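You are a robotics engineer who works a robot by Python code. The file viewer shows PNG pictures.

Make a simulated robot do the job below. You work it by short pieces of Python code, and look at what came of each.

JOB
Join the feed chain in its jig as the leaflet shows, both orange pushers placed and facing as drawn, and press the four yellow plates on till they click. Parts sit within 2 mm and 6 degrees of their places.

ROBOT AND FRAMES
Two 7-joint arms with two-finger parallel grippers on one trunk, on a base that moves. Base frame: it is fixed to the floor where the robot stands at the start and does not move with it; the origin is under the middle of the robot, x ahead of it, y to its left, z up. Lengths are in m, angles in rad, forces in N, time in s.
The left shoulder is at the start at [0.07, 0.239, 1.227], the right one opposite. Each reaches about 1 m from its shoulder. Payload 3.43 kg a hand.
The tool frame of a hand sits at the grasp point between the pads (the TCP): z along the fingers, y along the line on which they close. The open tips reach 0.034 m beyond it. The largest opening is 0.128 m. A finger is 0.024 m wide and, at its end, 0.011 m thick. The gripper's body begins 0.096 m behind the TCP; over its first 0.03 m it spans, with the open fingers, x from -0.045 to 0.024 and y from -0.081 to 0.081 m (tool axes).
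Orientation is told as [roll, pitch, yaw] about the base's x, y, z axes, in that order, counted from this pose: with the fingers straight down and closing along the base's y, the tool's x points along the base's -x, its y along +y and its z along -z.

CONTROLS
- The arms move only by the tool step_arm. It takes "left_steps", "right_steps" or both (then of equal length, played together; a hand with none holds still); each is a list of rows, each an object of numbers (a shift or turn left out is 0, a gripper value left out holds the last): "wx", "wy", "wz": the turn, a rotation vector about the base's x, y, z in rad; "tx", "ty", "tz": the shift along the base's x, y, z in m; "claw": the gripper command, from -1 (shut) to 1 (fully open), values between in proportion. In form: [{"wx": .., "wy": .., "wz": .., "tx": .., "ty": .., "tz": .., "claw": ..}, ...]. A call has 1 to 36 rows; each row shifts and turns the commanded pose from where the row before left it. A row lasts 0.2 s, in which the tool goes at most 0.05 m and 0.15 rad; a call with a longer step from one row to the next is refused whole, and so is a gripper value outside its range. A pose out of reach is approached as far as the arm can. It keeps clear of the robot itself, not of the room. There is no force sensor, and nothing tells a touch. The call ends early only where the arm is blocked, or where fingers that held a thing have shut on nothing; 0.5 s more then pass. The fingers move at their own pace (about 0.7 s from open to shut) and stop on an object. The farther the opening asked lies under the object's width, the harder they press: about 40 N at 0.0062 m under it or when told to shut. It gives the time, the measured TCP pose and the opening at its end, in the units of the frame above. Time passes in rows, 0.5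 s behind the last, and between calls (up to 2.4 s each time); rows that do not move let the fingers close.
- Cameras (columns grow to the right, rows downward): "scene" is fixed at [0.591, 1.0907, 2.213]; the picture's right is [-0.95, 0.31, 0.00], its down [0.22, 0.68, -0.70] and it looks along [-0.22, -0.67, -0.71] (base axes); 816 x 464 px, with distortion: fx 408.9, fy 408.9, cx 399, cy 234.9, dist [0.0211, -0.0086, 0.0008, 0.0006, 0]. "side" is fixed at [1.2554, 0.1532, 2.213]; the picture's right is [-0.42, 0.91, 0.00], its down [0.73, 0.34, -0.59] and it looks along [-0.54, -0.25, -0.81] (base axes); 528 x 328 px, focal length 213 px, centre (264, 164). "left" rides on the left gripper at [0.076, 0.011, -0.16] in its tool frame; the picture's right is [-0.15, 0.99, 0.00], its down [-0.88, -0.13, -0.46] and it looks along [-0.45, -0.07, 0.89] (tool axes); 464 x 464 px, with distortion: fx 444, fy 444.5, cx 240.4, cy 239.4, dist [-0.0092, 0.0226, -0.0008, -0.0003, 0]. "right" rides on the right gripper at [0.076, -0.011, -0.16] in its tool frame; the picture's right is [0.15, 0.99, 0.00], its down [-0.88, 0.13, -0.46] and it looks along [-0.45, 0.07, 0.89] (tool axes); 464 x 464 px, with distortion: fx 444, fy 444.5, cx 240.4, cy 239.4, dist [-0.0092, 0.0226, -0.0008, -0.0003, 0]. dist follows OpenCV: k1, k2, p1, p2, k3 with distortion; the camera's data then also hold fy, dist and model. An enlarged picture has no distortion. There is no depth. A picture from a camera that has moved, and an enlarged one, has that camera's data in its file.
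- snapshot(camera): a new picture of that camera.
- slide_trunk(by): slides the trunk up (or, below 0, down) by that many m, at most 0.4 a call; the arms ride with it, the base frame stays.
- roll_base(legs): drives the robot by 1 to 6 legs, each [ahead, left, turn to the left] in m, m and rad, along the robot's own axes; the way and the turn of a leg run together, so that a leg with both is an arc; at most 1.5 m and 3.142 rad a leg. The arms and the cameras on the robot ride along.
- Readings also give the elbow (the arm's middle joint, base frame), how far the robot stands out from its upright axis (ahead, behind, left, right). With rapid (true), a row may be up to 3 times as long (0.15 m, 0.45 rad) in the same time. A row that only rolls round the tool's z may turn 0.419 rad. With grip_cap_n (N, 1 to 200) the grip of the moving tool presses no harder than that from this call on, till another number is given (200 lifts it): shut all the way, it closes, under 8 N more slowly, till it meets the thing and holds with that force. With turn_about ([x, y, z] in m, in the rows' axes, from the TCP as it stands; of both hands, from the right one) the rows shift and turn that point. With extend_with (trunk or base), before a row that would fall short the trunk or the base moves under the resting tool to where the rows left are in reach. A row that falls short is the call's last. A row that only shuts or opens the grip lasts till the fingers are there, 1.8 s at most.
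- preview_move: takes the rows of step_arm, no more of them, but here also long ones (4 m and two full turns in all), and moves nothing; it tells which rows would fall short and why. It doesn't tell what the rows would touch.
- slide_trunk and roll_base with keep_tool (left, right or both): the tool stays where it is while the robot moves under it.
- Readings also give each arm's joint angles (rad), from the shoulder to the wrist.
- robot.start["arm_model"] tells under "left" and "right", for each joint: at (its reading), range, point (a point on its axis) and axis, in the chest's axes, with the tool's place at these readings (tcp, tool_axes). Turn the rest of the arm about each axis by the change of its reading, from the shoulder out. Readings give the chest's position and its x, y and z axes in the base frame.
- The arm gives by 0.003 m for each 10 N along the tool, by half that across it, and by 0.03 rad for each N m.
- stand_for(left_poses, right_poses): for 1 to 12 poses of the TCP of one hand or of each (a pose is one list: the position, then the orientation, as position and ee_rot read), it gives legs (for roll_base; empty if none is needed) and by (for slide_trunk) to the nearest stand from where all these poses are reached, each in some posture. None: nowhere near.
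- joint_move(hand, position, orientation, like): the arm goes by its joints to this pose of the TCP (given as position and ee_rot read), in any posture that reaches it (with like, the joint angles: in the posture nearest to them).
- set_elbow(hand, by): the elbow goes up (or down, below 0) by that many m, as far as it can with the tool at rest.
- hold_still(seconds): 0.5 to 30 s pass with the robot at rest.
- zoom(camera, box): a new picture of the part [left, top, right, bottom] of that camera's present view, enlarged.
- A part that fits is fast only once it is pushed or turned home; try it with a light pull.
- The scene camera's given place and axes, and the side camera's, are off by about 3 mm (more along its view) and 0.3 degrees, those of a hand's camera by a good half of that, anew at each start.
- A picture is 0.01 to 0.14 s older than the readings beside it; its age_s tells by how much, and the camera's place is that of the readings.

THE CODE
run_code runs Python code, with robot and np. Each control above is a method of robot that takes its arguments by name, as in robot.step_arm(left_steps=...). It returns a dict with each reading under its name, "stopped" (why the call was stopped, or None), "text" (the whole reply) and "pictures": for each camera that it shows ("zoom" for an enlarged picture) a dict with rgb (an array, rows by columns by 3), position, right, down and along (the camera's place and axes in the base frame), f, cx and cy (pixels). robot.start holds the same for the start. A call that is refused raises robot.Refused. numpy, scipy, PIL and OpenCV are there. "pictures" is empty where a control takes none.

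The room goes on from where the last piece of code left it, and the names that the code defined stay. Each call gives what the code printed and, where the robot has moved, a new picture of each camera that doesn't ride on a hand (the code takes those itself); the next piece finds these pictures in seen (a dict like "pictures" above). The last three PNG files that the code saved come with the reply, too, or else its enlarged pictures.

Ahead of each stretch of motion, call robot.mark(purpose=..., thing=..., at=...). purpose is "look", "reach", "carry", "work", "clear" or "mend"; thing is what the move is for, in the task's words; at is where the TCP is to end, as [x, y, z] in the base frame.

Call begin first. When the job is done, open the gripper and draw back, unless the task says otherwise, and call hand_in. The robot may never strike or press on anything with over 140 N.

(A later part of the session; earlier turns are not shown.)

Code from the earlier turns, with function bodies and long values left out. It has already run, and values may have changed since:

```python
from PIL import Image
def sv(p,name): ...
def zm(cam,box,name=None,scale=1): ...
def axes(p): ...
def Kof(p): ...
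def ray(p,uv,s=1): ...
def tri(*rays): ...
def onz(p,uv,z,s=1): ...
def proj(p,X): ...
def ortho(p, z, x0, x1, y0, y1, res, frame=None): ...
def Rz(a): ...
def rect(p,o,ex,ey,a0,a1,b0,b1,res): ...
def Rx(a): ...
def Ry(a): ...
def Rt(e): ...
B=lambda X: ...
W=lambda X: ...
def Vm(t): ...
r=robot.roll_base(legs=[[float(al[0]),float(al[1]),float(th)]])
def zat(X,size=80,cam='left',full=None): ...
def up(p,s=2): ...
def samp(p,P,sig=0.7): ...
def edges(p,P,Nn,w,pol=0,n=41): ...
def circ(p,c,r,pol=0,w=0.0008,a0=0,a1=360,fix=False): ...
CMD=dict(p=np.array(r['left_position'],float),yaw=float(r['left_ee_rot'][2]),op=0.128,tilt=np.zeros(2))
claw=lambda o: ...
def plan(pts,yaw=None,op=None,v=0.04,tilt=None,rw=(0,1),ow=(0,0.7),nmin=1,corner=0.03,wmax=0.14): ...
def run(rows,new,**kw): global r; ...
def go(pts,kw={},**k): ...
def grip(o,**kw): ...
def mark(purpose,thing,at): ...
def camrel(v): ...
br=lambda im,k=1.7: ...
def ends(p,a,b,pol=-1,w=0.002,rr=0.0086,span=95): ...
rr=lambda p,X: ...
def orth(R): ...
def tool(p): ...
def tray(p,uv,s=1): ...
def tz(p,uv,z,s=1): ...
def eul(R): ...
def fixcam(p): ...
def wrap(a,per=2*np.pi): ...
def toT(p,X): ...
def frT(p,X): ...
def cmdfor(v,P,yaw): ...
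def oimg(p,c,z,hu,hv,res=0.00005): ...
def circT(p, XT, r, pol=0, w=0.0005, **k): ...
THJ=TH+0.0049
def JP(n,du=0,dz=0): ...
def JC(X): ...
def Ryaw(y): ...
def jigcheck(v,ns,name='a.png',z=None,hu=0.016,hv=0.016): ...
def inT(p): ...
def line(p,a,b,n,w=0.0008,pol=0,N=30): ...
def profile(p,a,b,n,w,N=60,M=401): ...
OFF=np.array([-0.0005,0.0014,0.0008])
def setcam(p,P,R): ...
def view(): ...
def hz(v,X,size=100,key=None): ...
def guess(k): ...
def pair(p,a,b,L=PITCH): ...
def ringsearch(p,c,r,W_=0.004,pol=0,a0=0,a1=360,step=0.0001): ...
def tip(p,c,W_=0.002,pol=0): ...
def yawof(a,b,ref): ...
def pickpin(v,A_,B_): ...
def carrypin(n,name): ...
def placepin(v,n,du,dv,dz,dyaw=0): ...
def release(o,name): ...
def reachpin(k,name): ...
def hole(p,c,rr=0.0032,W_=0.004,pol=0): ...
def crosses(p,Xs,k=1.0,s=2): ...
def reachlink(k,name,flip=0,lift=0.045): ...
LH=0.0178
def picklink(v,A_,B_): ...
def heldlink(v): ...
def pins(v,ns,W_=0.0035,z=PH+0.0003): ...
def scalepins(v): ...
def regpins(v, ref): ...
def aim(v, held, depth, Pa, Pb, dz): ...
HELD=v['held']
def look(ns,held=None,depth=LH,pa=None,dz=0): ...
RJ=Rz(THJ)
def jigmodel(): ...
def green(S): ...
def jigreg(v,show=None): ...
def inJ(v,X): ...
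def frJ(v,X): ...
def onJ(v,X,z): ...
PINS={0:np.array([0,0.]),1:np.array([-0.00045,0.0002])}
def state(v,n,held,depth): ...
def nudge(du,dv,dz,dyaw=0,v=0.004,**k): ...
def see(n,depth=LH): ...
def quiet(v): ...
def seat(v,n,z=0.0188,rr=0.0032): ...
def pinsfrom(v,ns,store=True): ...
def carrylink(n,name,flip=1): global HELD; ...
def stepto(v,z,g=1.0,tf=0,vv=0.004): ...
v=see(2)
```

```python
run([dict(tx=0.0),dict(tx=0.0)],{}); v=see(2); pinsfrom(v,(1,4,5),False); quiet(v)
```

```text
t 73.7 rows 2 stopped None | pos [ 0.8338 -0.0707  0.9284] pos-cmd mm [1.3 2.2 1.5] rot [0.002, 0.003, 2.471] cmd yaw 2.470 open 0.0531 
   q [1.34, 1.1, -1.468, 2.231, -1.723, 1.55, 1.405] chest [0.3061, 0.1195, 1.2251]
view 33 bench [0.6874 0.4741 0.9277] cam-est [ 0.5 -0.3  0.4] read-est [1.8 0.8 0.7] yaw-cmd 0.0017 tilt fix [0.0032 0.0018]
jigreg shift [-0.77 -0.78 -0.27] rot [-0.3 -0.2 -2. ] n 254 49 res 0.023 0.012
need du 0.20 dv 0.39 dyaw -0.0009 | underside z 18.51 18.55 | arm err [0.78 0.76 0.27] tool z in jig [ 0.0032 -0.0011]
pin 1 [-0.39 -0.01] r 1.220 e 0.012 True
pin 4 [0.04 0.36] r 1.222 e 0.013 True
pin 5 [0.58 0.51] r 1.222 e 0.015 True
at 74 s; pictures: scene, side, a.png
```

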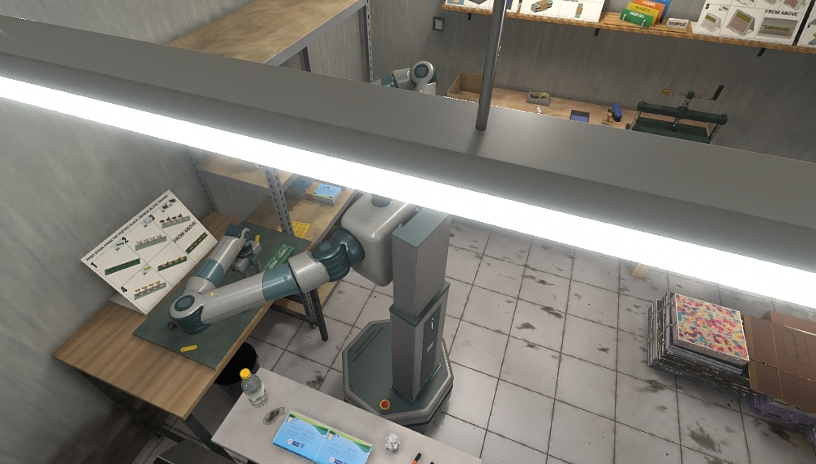

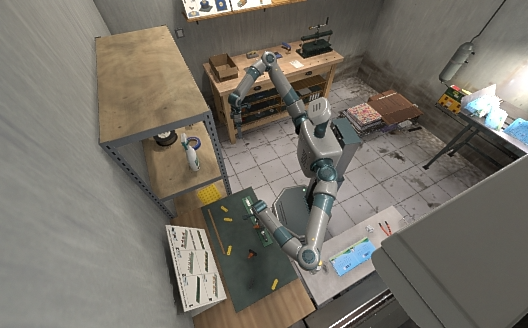

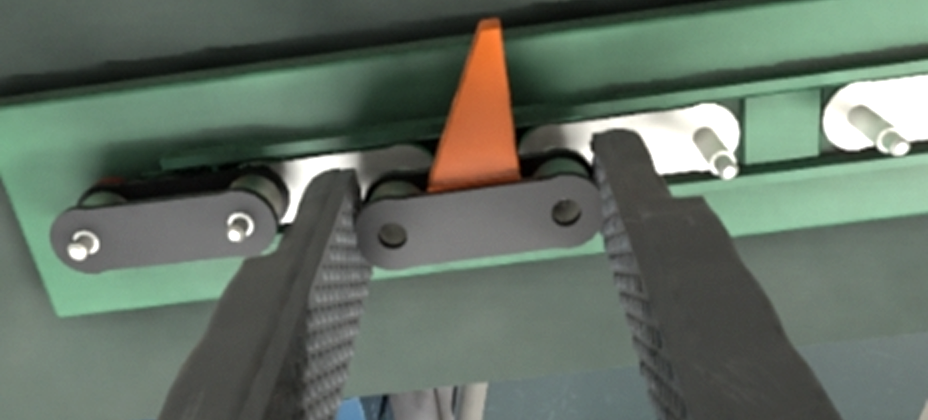

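```python
def go(pts,kw={},settle=0,**k):
    rows,new=plan(pts,**k); return run(rows+[dict(tx=0.0)]*settle,new,**kw)
nudge(0.5,0.6,-15.5,v=0.006); v=see(2)
if v['st'][2]<0.006:
    mark('clear','the first orange pusher link',CMD['p']+OFF+[0,0,0.04]); grip(0.062)
    v=view(); jigreg(v); seat(v,2); pinsfrom(v,(0,1,4,5))
```

```text
t 74.7 rows 4 stopped None | pos [ 0.8337 -0.0711  0.9146] pos-cmd mm [0.4 1.6 3.2] rot [0.002, 0.003, 2.471] cmd yaw 2.470 open 0.0531 
   q [1.312, 1.096, -1.478, 2.222, -1.752, 1.531, 1.401] chest [0.3059, 0.1196, 1.2253]
view 34 bench [0.6879 0.4747 0.9122] cam-est [ 0.4 -1.2  0.9] read-est [0.9 0.2 2.4] yaw-cmd 0.0024 tilt fix [0.003  0.0015]
jigreg shift [-0.96 -0.11 -1.62] rot [-0.2 -0.2 -1.6] n 185 48 res 0.021 0.018
need du -0.48 dv 0.45 dyaw -0.0012 | underside z 4.36 4.40 | arm err [0.96 0.1  1.62] tool z in jig [ 0.003  -0.0012]
t 75.3 rows 1 stopped None | pos [ 0.8335 -0.0706  0.9146] pos-cmd mm [0.2 2.1 3.2] rot [0.0, 0.002, 2.471] cmd yaw 2.470 open 0.062 
   q [1.312, 1.096, -1.478, 2.22, -1.752, 1.531, 1.4] chest [0.3054, 0.1199, 1.2253]
view 35 bench [0.6879 0.4747 0.9122] cam-est [-0.3 -0.4  1.3] read-est [0.7 0.7 2.4] yaw-cmd 0.0025 tilt fix [0.0017 0.0019]
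jigreg shift [-0.45 -0.41 -1.62] rot [-0.2 -0.2 -1.8] n 194 48 res 0.020 0.022
pin 2 [-0.2169 -0.4255] r 1.220 e 0.018
pin 3 [ 0.3362 -0.4358] r 1.225 e 0.017
[(-17.9, -28), (-7.95, -133), (8.22, -325), (9.32, 113), (9.97, -117), (10.45, 39), (11.67, 244)]
pin 0 not in strip
pin 1 [0.32 0.26] r 1.086 e 0.064 False
pin 4 [ 0.08 -0.47] r 1.227 e 0.012 True
pin 5 not in strip
at 75 s; pictures: scene, side, a.png
```

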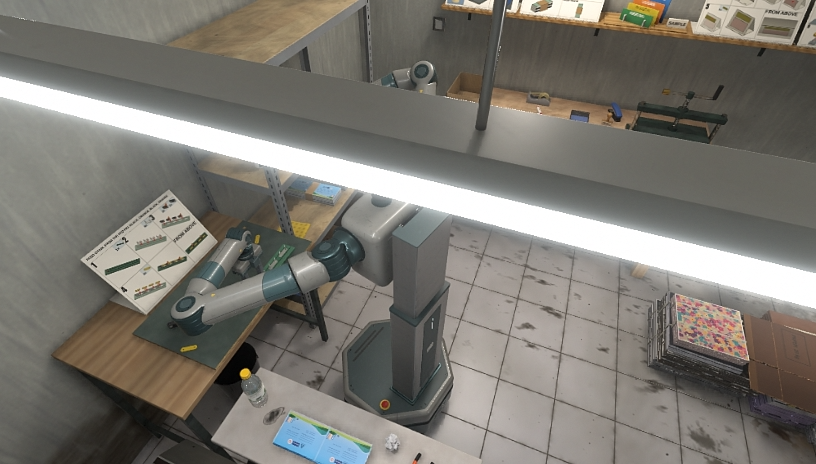

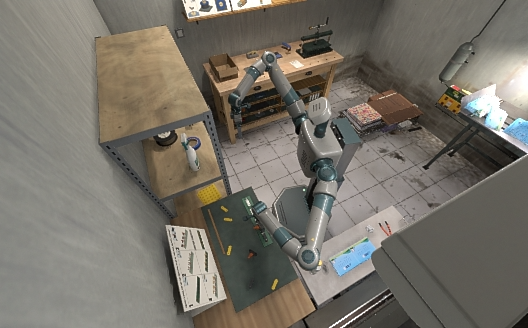

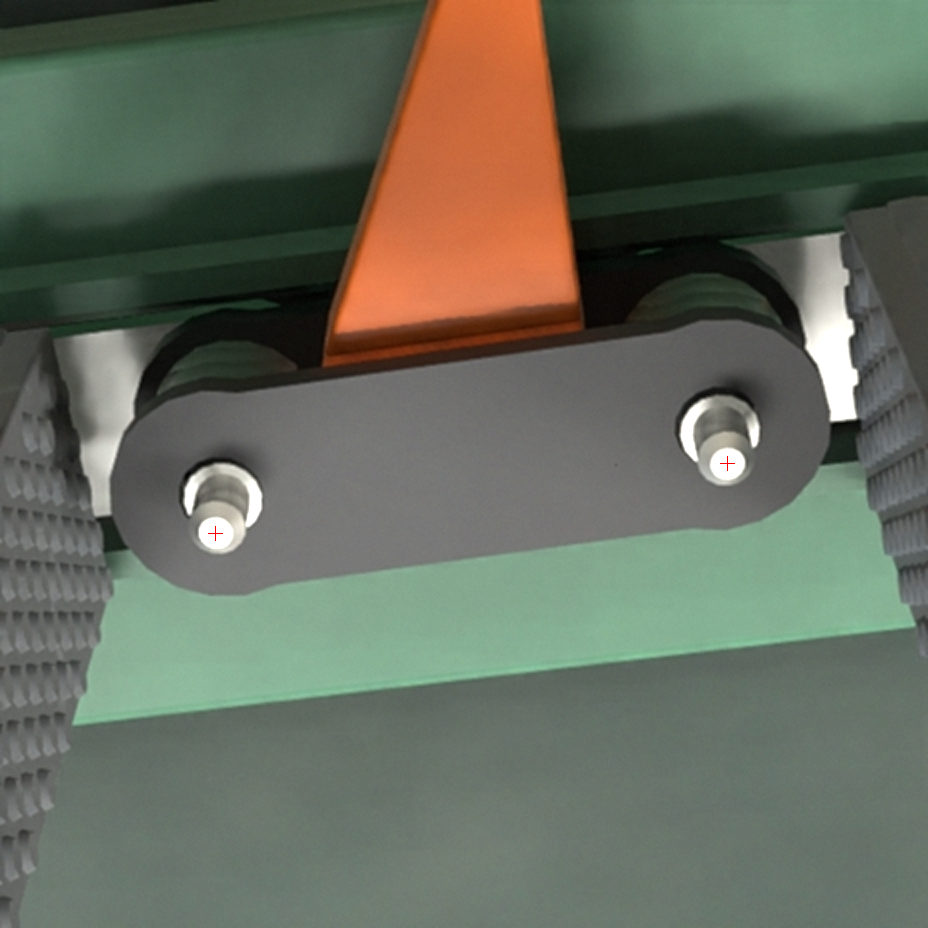

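```python
PINS[5]=np.array([0.00057,0.0005])
v,A_,B_=reachlink('B2','the second black link',flip=1)
```

```text
t 78.6 rows 14 stopped None | pos [1.1375 0.0163 0.9226] pos-cmd mm [-0.4 -0.4  1.4] rot [0.004, -0.007, 1.674] cmd yaw 1.675 open 0.0691 
   q [1.342, 1.244, -1.433, 1.407, -1.63, 1.485, -0.36] chest [0.3063, 0.1184, 1.2267]
view 36 bench [0.8661 0.7374 0.922 ] cam-est [-0.3 -0.4  0.9] read-est [ 0.1 -1.8  0.6] yaw-cmd 0.0009 tilt fix [-0.0053 -0.0044]
(np.float64(0.0031938549153252504), 0.021524958016770856) (np.float64(0.003192592709803979), 0.017903917044976736) [1.1568 0.0225 0.8776] [1.1189 0.0186 0.8776]
at 79 s; pictures: scene, side, a.png
```

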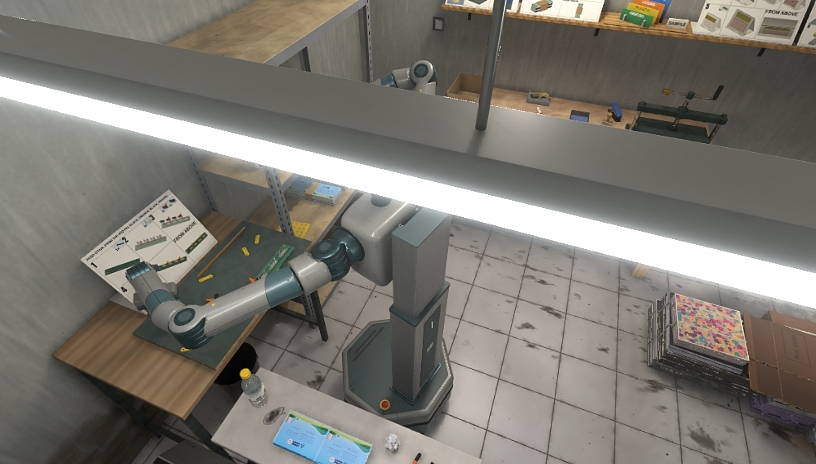

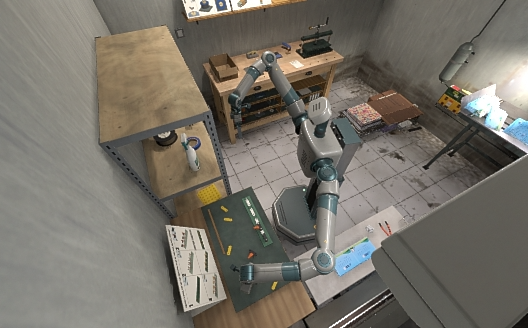

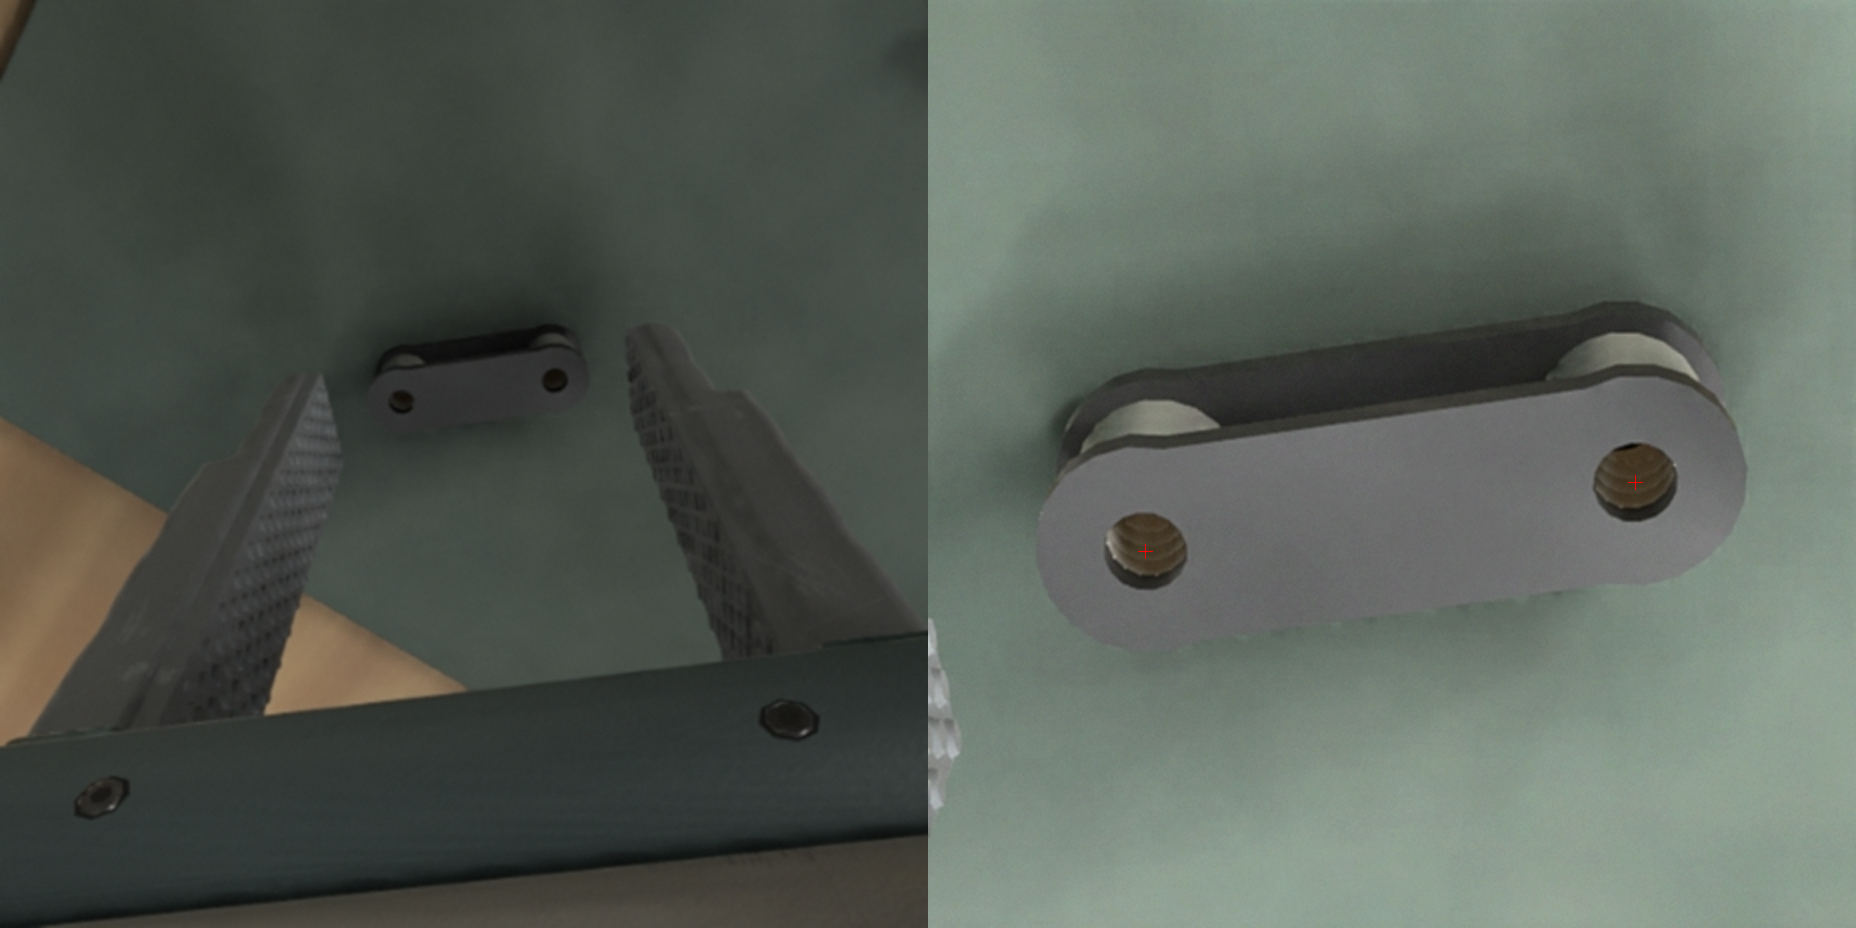

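```python
def carrylink(n,name,flip=1):
    global HELD
    mark('carry',name,JP(n+.5,dz=0.0385)); q=JP(n+.5,du=-0.0007,dz=0.0622)-OFF
    rows,new=plan([CMD['p']+[0,0,0.058],q+[0,0,0.016],q],yaw=THJ+flip*np.pi,v=0.045,rw=(0.14,0.85),corner=0.02,wmax=0.148)
    pv=robot.preview_move(left_steps=rows)['text']; assert pv.startswith('every row'),pv
    run(rows+[dict(tx=0.0)]*2,new)
    v=view(); im=heldlink(v); HELD=v['held']; Image.fromarray(np.hstack([up(v['full']),im])).save('a.png')
    jigreg(v,'b.png'); pinsfrom(v,[k for k in (n-2,n-1,n+2,n+3) if 0<=k<=8],True); v['st']=state(v,n,HELD,LH); return v
picklink(v,A_,B_)
v=carrylink(4,'the second black link onto pins 4 and 5')
```

```text
move [  0.4126   2.4774 -27.7518] -0.000984083086995824
t 79.7 rows 4 stopped None | pos [1.1393 0.0218 0.8967] pos-cmd mm [1.  2.6 3.3] rot [0.001, 0.007, 1.679] cmd yaw 1.674 open 0.069 
   q [1.293, 1.246, -1.44, 1.398, -1.634, 1.417, -0.368] chest [0.3063, 0.1183, 1.2267]
t 80.6 rows 1 stopped None | pos [1.1396 0.0223 0.8967] pos-cmd mm [1.3 3.1 3.3] rot [-0.001, 0.004, 1.677] cmd yaw 1.674 open 0.0532 
   q [1.293, 1.246, -1.438, 1.395, -1.634, 1.417, -0.368] chest [0.306, 0.1185, 1.2267]
t 84.6 rows 19 stopped None | pos [ 0.784  -0.1313  0.9387] pos-cmd mm [-1.9  0.7  2.9] rot [0.0, 0.003, 2.456] cmd yaw 2.457 open 0.0532 
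   q [1.351, 0.901, -1.447, 2.196, -1.717, 1.609, 1.545] chest [0.3065, 0.1194, 1.2273]
view 37 bench [0.6892 0.3988 0.9366] cam-est [-2.1 -0.9  0.6] read-est [-1.4 -0.7  2.1] yaw-cmd 0.0003 tilt fix [0.0029 0.0029]
held [  0.8423 -19.1649  17.3704] [ 0.7695 18.935  17.3704] (np.float64(0.003178476836815151), 0.036208612572123045) (np.float64(0.003204694767650996), 0.025079350608837026)
jigreg shift [ 0.45  1.1  -1.35] rot [-0.6 -0.2 -0.4] n 351 102 res 0.028 0.024
pin 2 [-0.24 -0.47] r 1.232 e 0.023 True
pin 3 [ 0.34 -0.47] r 1.222 e 0.011 True
pin 6 [0.52 0.51] r 1.217 e 0.012 True
pin 7 [-0.3   0.23] r 1.227 e 0.014 True
need du 0.52 dv 1.03 dyaw 0.0143 | underside z 28.39 28.38 | arm err [-0.43 -1.14  1.35] tool z in jig [0.0039 0.0002]
at 85 s; pictures: scene, side, a.png
```

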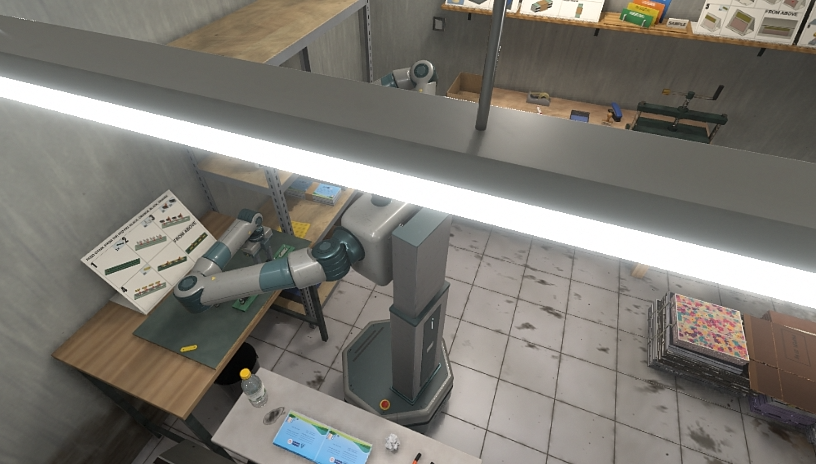

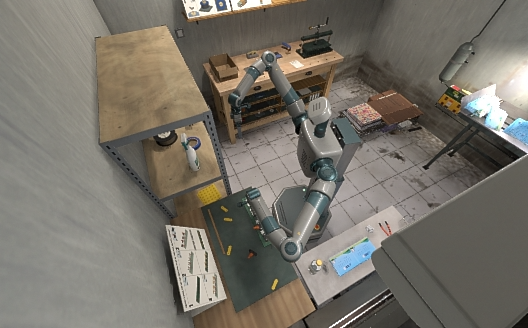

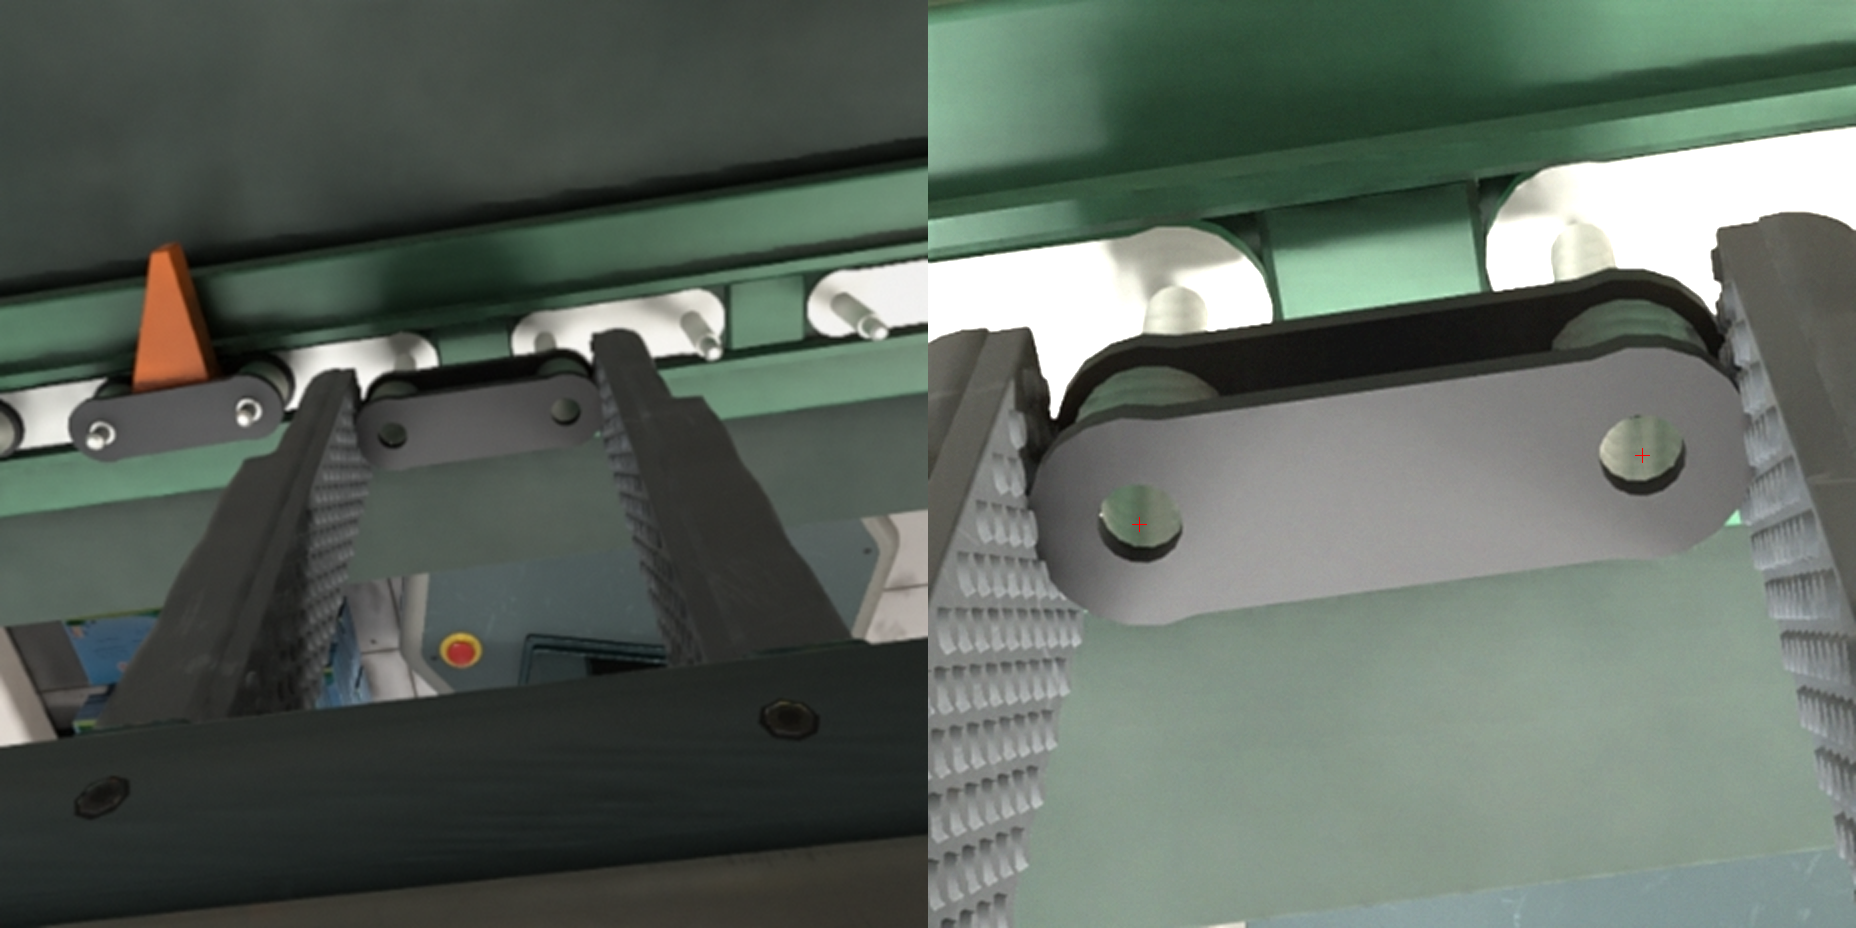

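```python
def move2(du,dv,dz,dyaw=0,vv=0.004,settle=2,first=-0.8):
    d=RJ@np.array([du,dv,0])*1e-3; q=CMD['p']+d+[0,0,dz*1e-3]
    pts=[q] if abs(dz)<3 else [CMD['p']+d+[0,0,first*1e-3],q]
    go(pts,yaw=CMD['yaw']+dyaw,v=vv,rw=(0,0.5),corner=0.0005,settle=settle)
def see2(n,depth=LH):
    v=view(); jigreg(v)
    if n%2==0:
        pinsfrom(v,[k for k in (n-1,n+2) if 0<k<=8])
        if n>0: PINS[n][1]=PINS[n-1][1]
        if n+2 in PINS: PINS[n+1][1]=PINS[n+2][1]
    v['st']=state(v,n,HELD,depth); quiet(v); return v
move2(0.25,1.0,-6.4,0.014,vv=0.003); v=see2(4)
```

```text
t 85.8 rows 6 stopped None | pos [ 0.785  -0.1307  0.9315] pos-cmd mm [-1.8  0.7  2.1] rot [-0.003, 0.002, 2.471] cmd yaw 2.471 open 0.0532 
   q [1.339, 0.902, -1.45, 2.19, -1.73, 1.602, 1.553] chest [0.3065, 0.1193, 1.2273]
view 38 bench [0.6894 0.3998 0.9302] cam-est [-0.8 -1.1  2. ] read-est [-1.3 -0.7  1.3] yaw-cmd 0.0014 tilt fix [-0.0002  0.0029]
jigreg shift [-0.07  1.05 -1.24] rot [-0.1 -0.  -0.5] n 331 93 res 0.027 0.027
pin 3 [ 0.33 -0.46] r 1.222 e 0.012 True
pin 6 [0.52 0.45] r 1.222 e 0.012 True
need du -0.18 dv -0.15 dyaw -0.0010 | underside z 21.91 21.83 | arm err [ 0.08 -1.06  1.24] tool z in jig [0.0021 0.0021]
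at 86 s; pictures: scene, side, a.png
```

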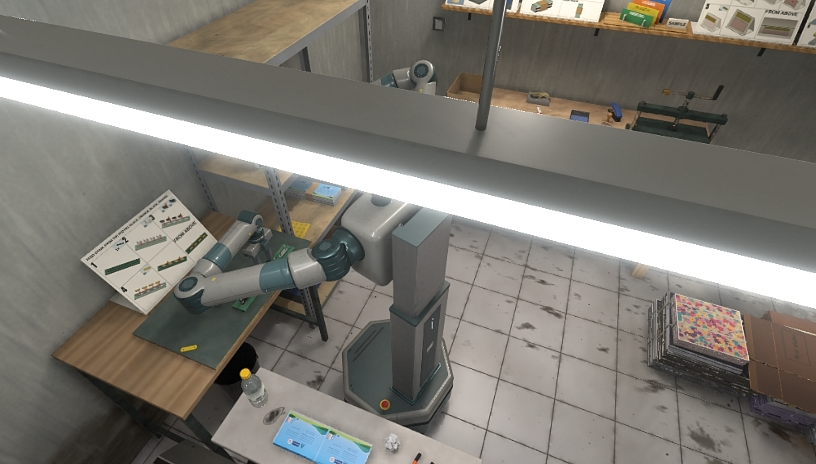

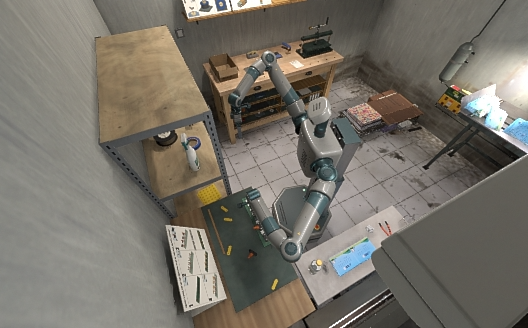

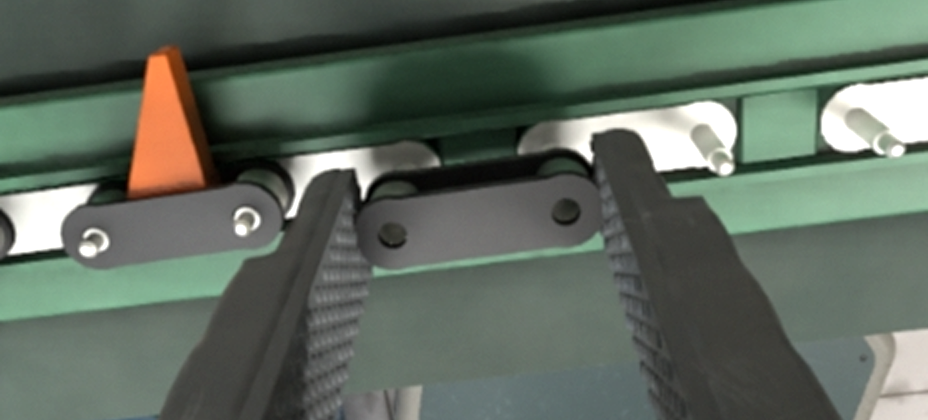

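```python
move2(-0.15,1.3,-0.8); v=see2(4)
```

```text
t 86.5 rows 3 stopped None | pos [ 0.7861 -0.1293  0.9306] pos-cmd mm [-1.4  1.   2. ] rot [0.003, 0.003, 2.469] cmd yaw 2.471 open 0.0532 
   q [1.335, 0.909, -1.45, 2.194, -1.733, 1.599, 1.548] chest [0.3063, 0.1191, 1.2273]
view 39 bench [0.6893 0.4011 0.9294] cam-est [-0.6 -0.8  1.2] read-est [-0.9 -0.4  1.2] yaw-cmd -0.0012 tilt fix [0.0038 0.0009]
jigreg shift [-0.08  0.36 -1.22] rot [-0.7 -0.1 -3.6] n 334 91 res 0.027 0.029
pin 3 [0.44 0.62] r 1.219 e 0.013 True
pin 6 [0.36 0.58] r 1.226 e 0.011 True
need du -0.07 dv -1.37 dyaw -0.0017 | underside z 21.02 21.08 | arm err [ 0.08 -0.4   1.22] tool z in jig [ 0.003  -0.0016]
at 87 s; pictures: scene, side, a.png
```

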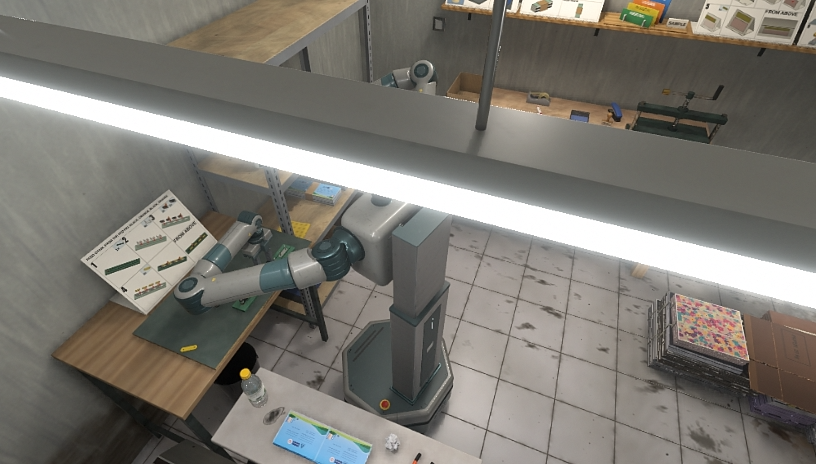

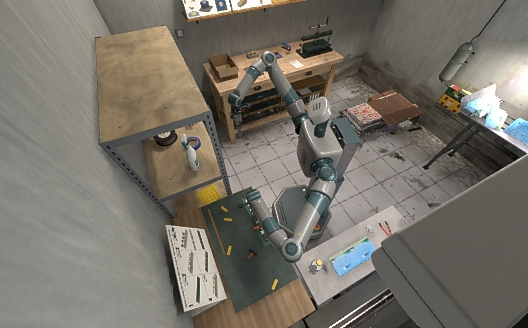

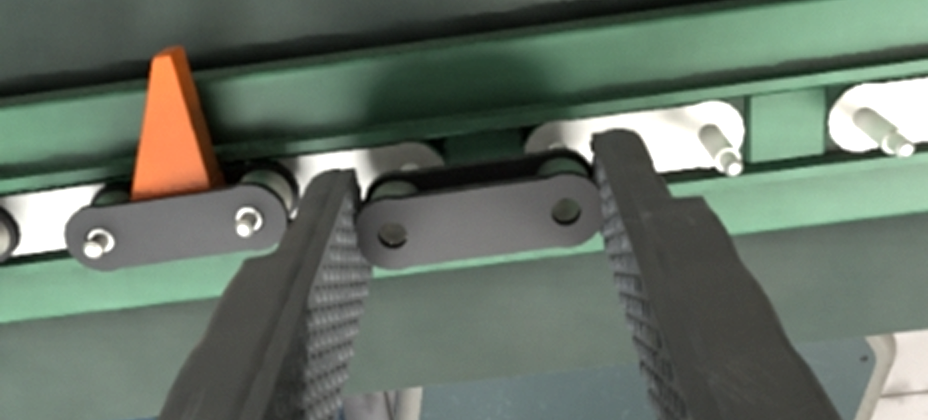

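```python
move2(-0.05,-1.4,-2.6); v=see2(4)
```

```text
t 87.2 rows 3 stopped None | pos [ 0.7862 -0.1288  0.9306] pos-cmd mm [-0.3  2.6  4.6] rot [0.001, 0.003, 2.469] cmd yaw 2.471 open 0.0532 
   q [1.333, 0.906, -1.452, 2.19, -1.735, 1.599, 1.55] chest [0.3063, 0.1195, 1.2273]
view 40 bench [0.6892 0.3997 0.9268] cam-est [-0.2  0.3  2.2] read-est [0.2 1.2 3.8] yaw-cmd 0.0001 tilt fix [0.0027 0.0034]
jigreg shift [ 0.06 -0.69 -2.78] rot [-0.5 -0.3 -2.4] n 331 90 res 0.025 0.019
pin 3 [0.45 0.5 ] r 1.220 e 0.015 True
pin 6 [0.44 0.51] r 1.223 e 0.010 True
need du 0.07 dv -1.20 dyaw -0.0018 | underside z 20.03 20.01 | arm err [-0.04  0.66  2.78] tool z in jig [0.0041 0.0006]
at 87 s; pictures: scene, side, a.png
```

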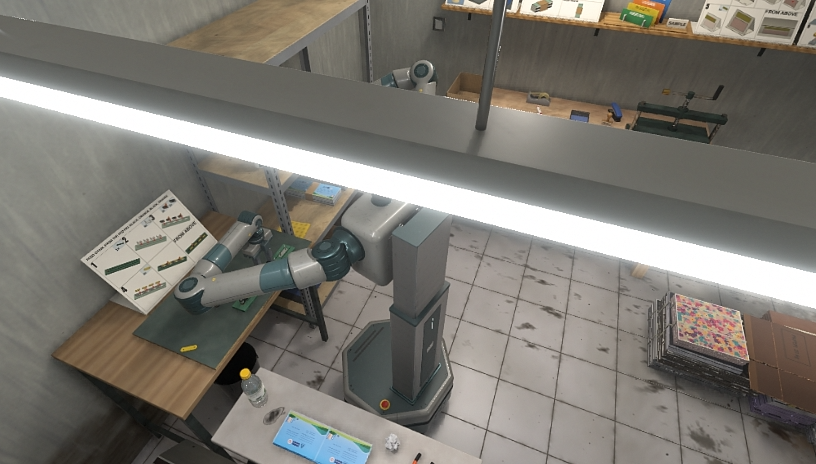

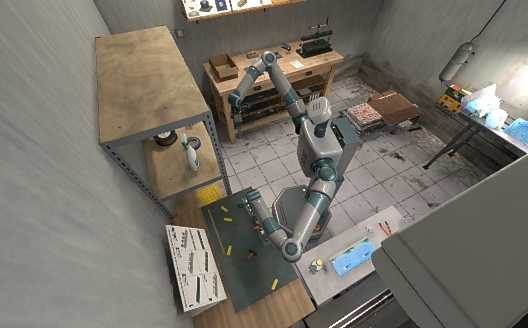

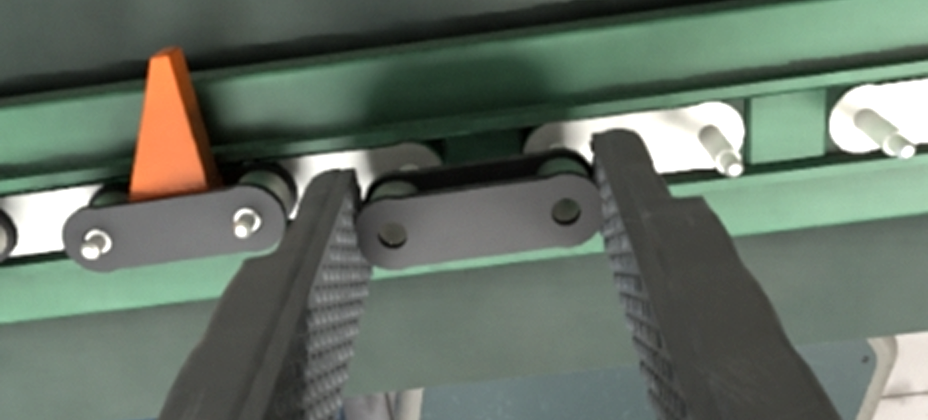

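```python
move2(0.05,-1.15,0.4); v=see2(4)
```

```text
t 87.9 rows 3 stopped None | pos [ 0.7867 -0.131   0.9295] pos-cmd mm [0.8 1.3 3.1] rot [-0.001, 0.0, 2.471] cmd yaw 2.471 open 0.0532 
   q [1.333, 0.901, -1.452, 2.185, -1.735, 1.6, 1.55] chest [0.3066, 0.1193, 1.2272]
view 41 bench [0.6893 0.3985 0.9272] cam-est [ 1.2 -1.5  0.5] read-est [ 1.3 -0.1  2.3] yaw-cmd 0.0011 tilt fix [-0.0004  0.0017]
jigreg shift [-1.06  0.19 -0.91] rot [-0.7 -0.1 -1.2] n 321 85 res 0.025 0.023
pin 3 [0.59 0.03] r 1.215 e 0.011 True
pin 6 [ 1.21 -0.03] r 1.231 e 0.015 True
need du -0.97 dv 0.28 dyaw -0.0017 | underside z 18.58 18.50 | arm err [ 1.06 -0.23  0.91] tool z in jig [0.0009 0.0021]
at 88 s; pictures: scene, side, a.png
```

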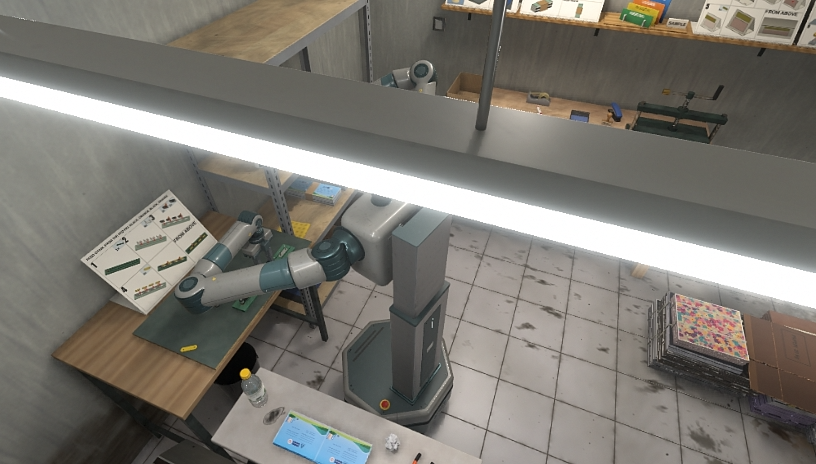

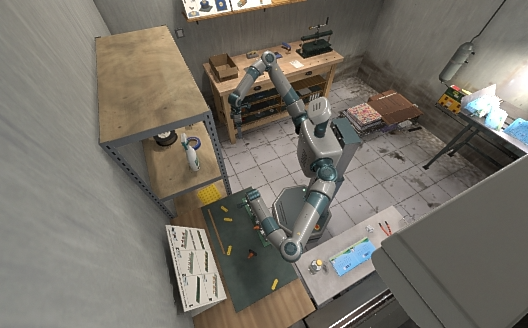

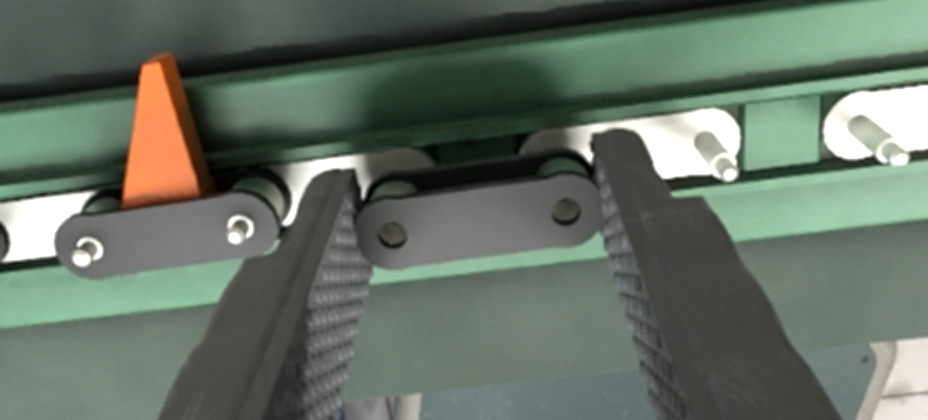

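```python
move2(-0.95,0.2,-15.2,vv=0.006,settle=0,first=-2); v=see2(4)
if v['st'][2]<0.006:
    mark('clear','the second black link',CMD['p']+OFF+[0,0,0.04]); grip(0.062)
    v=view(); jigreg(v); seat(v,4); pinsfrom(v,(2,3,6,7))
```

```text
t 89.1 rows 4 stopped None | pos [ 0.7851 -0.1293  0.9149] pos-cmd mm [-0.2  2.2  3.7] rot [-0.001, 0.001, 2.471] cmd yaw 2.471 open 0.0532 
   q [1.306, 0.901, -1.463, 2.183, -1.768, 1.583, 1.55] chest [0.3066, 0.1192, 1.2273]
view 42 bench [0.6883 0.3987 0.912 ] cam-est [ 1.1 -0.2  3.2] read-est [0.3 0.8 2.9] yaw-cmd 0.0009 tilt fix [0.0005 0.0024]
jigreg shift [-0.2  -0.15 -1.79] rot [-0.2 -0.3 -1.5] n 254 51 res 0.023 0.019
pin 3 [0.27 0.37] r 1.239 e 0.011 True
pin 6 [0.38 0.33] r 1.224 e 0.009 True
need du 0.80 dv 0.08 dyaw -0.0018 | underside z 4.24 4.19 | arm err [0.21 0.14 1.79] tool z in jig [0.002  0.0014]
t 89.8 rows 1 stopped None | pos [ 0.7853 -0.1297  0.9151] pos-cmd mm [0.  1.8 3.9] rot [-0.001, 0.0, 2.471] cmd yaw 2.471 open 0.0622 
   q [1.306, 0.901, -1.463, 2.182, -1.766, 1.583, 1.548] chest [0.3065, 0.1193, 1.2273]
view 43 bench [0.6883 0.3987 0.912 ] cam-est [ 1.3 -0.6  3.4] read-est [0.5 0.4 3.1] yaw-cmd 0.0009 tilt fix [-0.      0.0018]
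jigreg shift [-0.59  0.04 -1.82] rot [-0.4 -0.2 -1.6] n 268 49 res 0.022 0.021
pin 4 [-0.4007  0.3059] r 1.229 e 0.018
pin 5 [0.0266 0.2768] r 1.220 e 0.019
[(-17.57, -25), (-8.3, -154), (7.82, -370), (8.97, -85), (14.2, -25), (15.3, 46), (15.9, 126)]
pin 2 [-0.21 -0.45] r 1.228 e 0.022 True
pin 3 [0.29 0.27] r 1.222 e 0.019 True
pin 6 [0.4  0.31] r 1.224 e 0.009 True
pin 7 not in strip
at 90 s; pictures: scene, side, a.png
```

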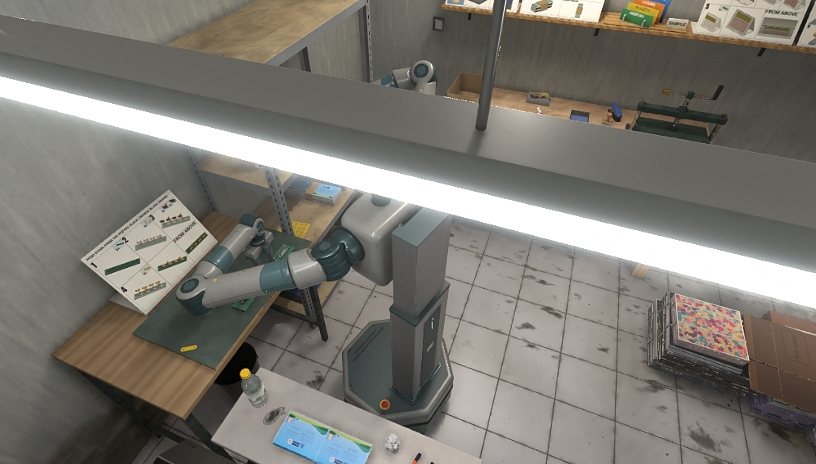

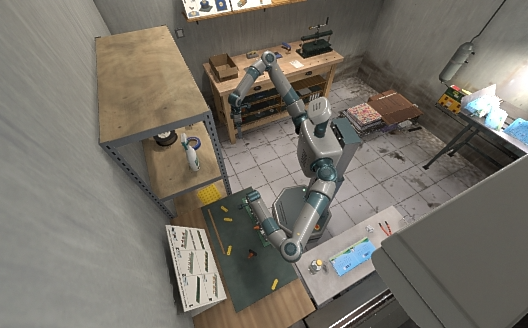

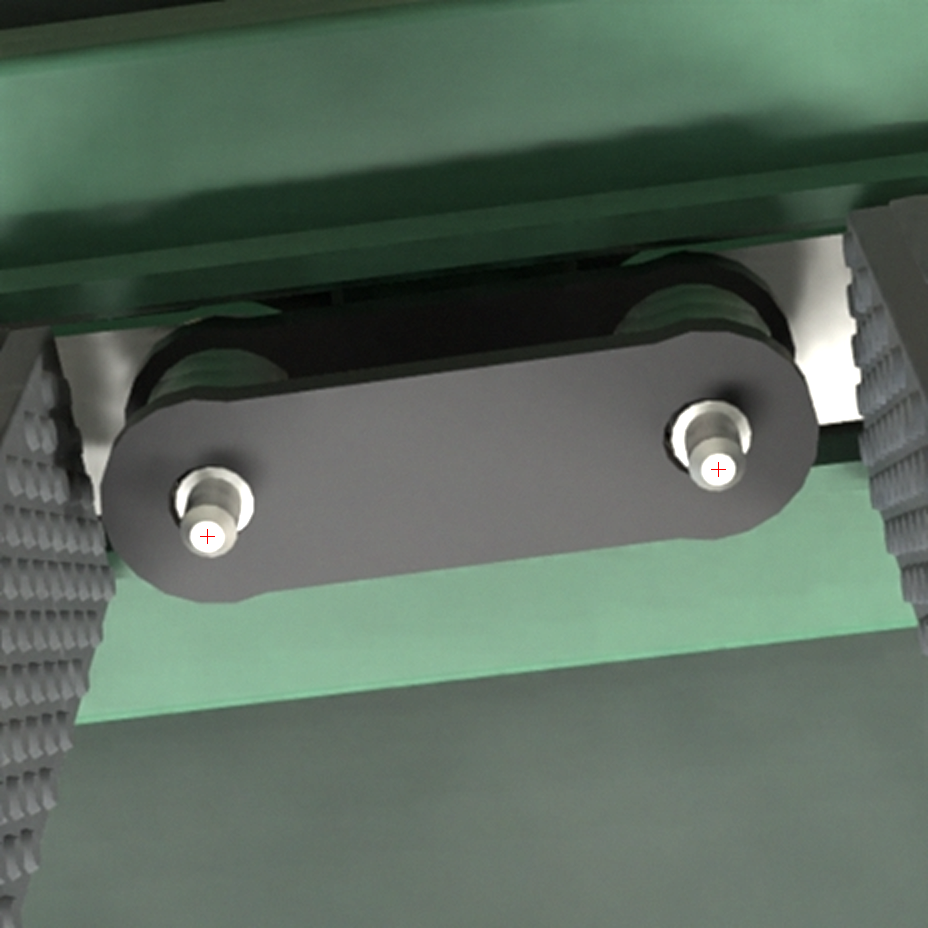

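```python
v,A_,B_=reachlink('O2','the second orange pusher link',flip=1)
```

```text
t 92.3 rows 10 stopped None | pos [ 0.992  -0.0426  0.9239] pos-cmd mm [1.  3.5 2.7] rot [-0.001, -0.001, 3.067] cmd yaw 3.062 open 0.0691 
   q [1.306, 1.222, -1.407, 1.854, -1.682, 1.513, 1.501] chest [0.3072, 0.1198, 1.2261]
view 44 bench [0.7927 0.5956 0.922 ] cam-est [-0.6  0.6  1.1] read-est [1.5 2.1 1.9] yaw-cmd 0.0049 tilt fix [-0.0016 -0.001 ]
(np.float64(0.003175216939042273), 0.02022787871998511) (np.float64(0.003170649336372782), 0.024906469340369435) [ 0.992  -0.0271  0.8771] [ 0.9889 -0.065   0.8771]
at 92 s; pictures: scene, side, a.png
```

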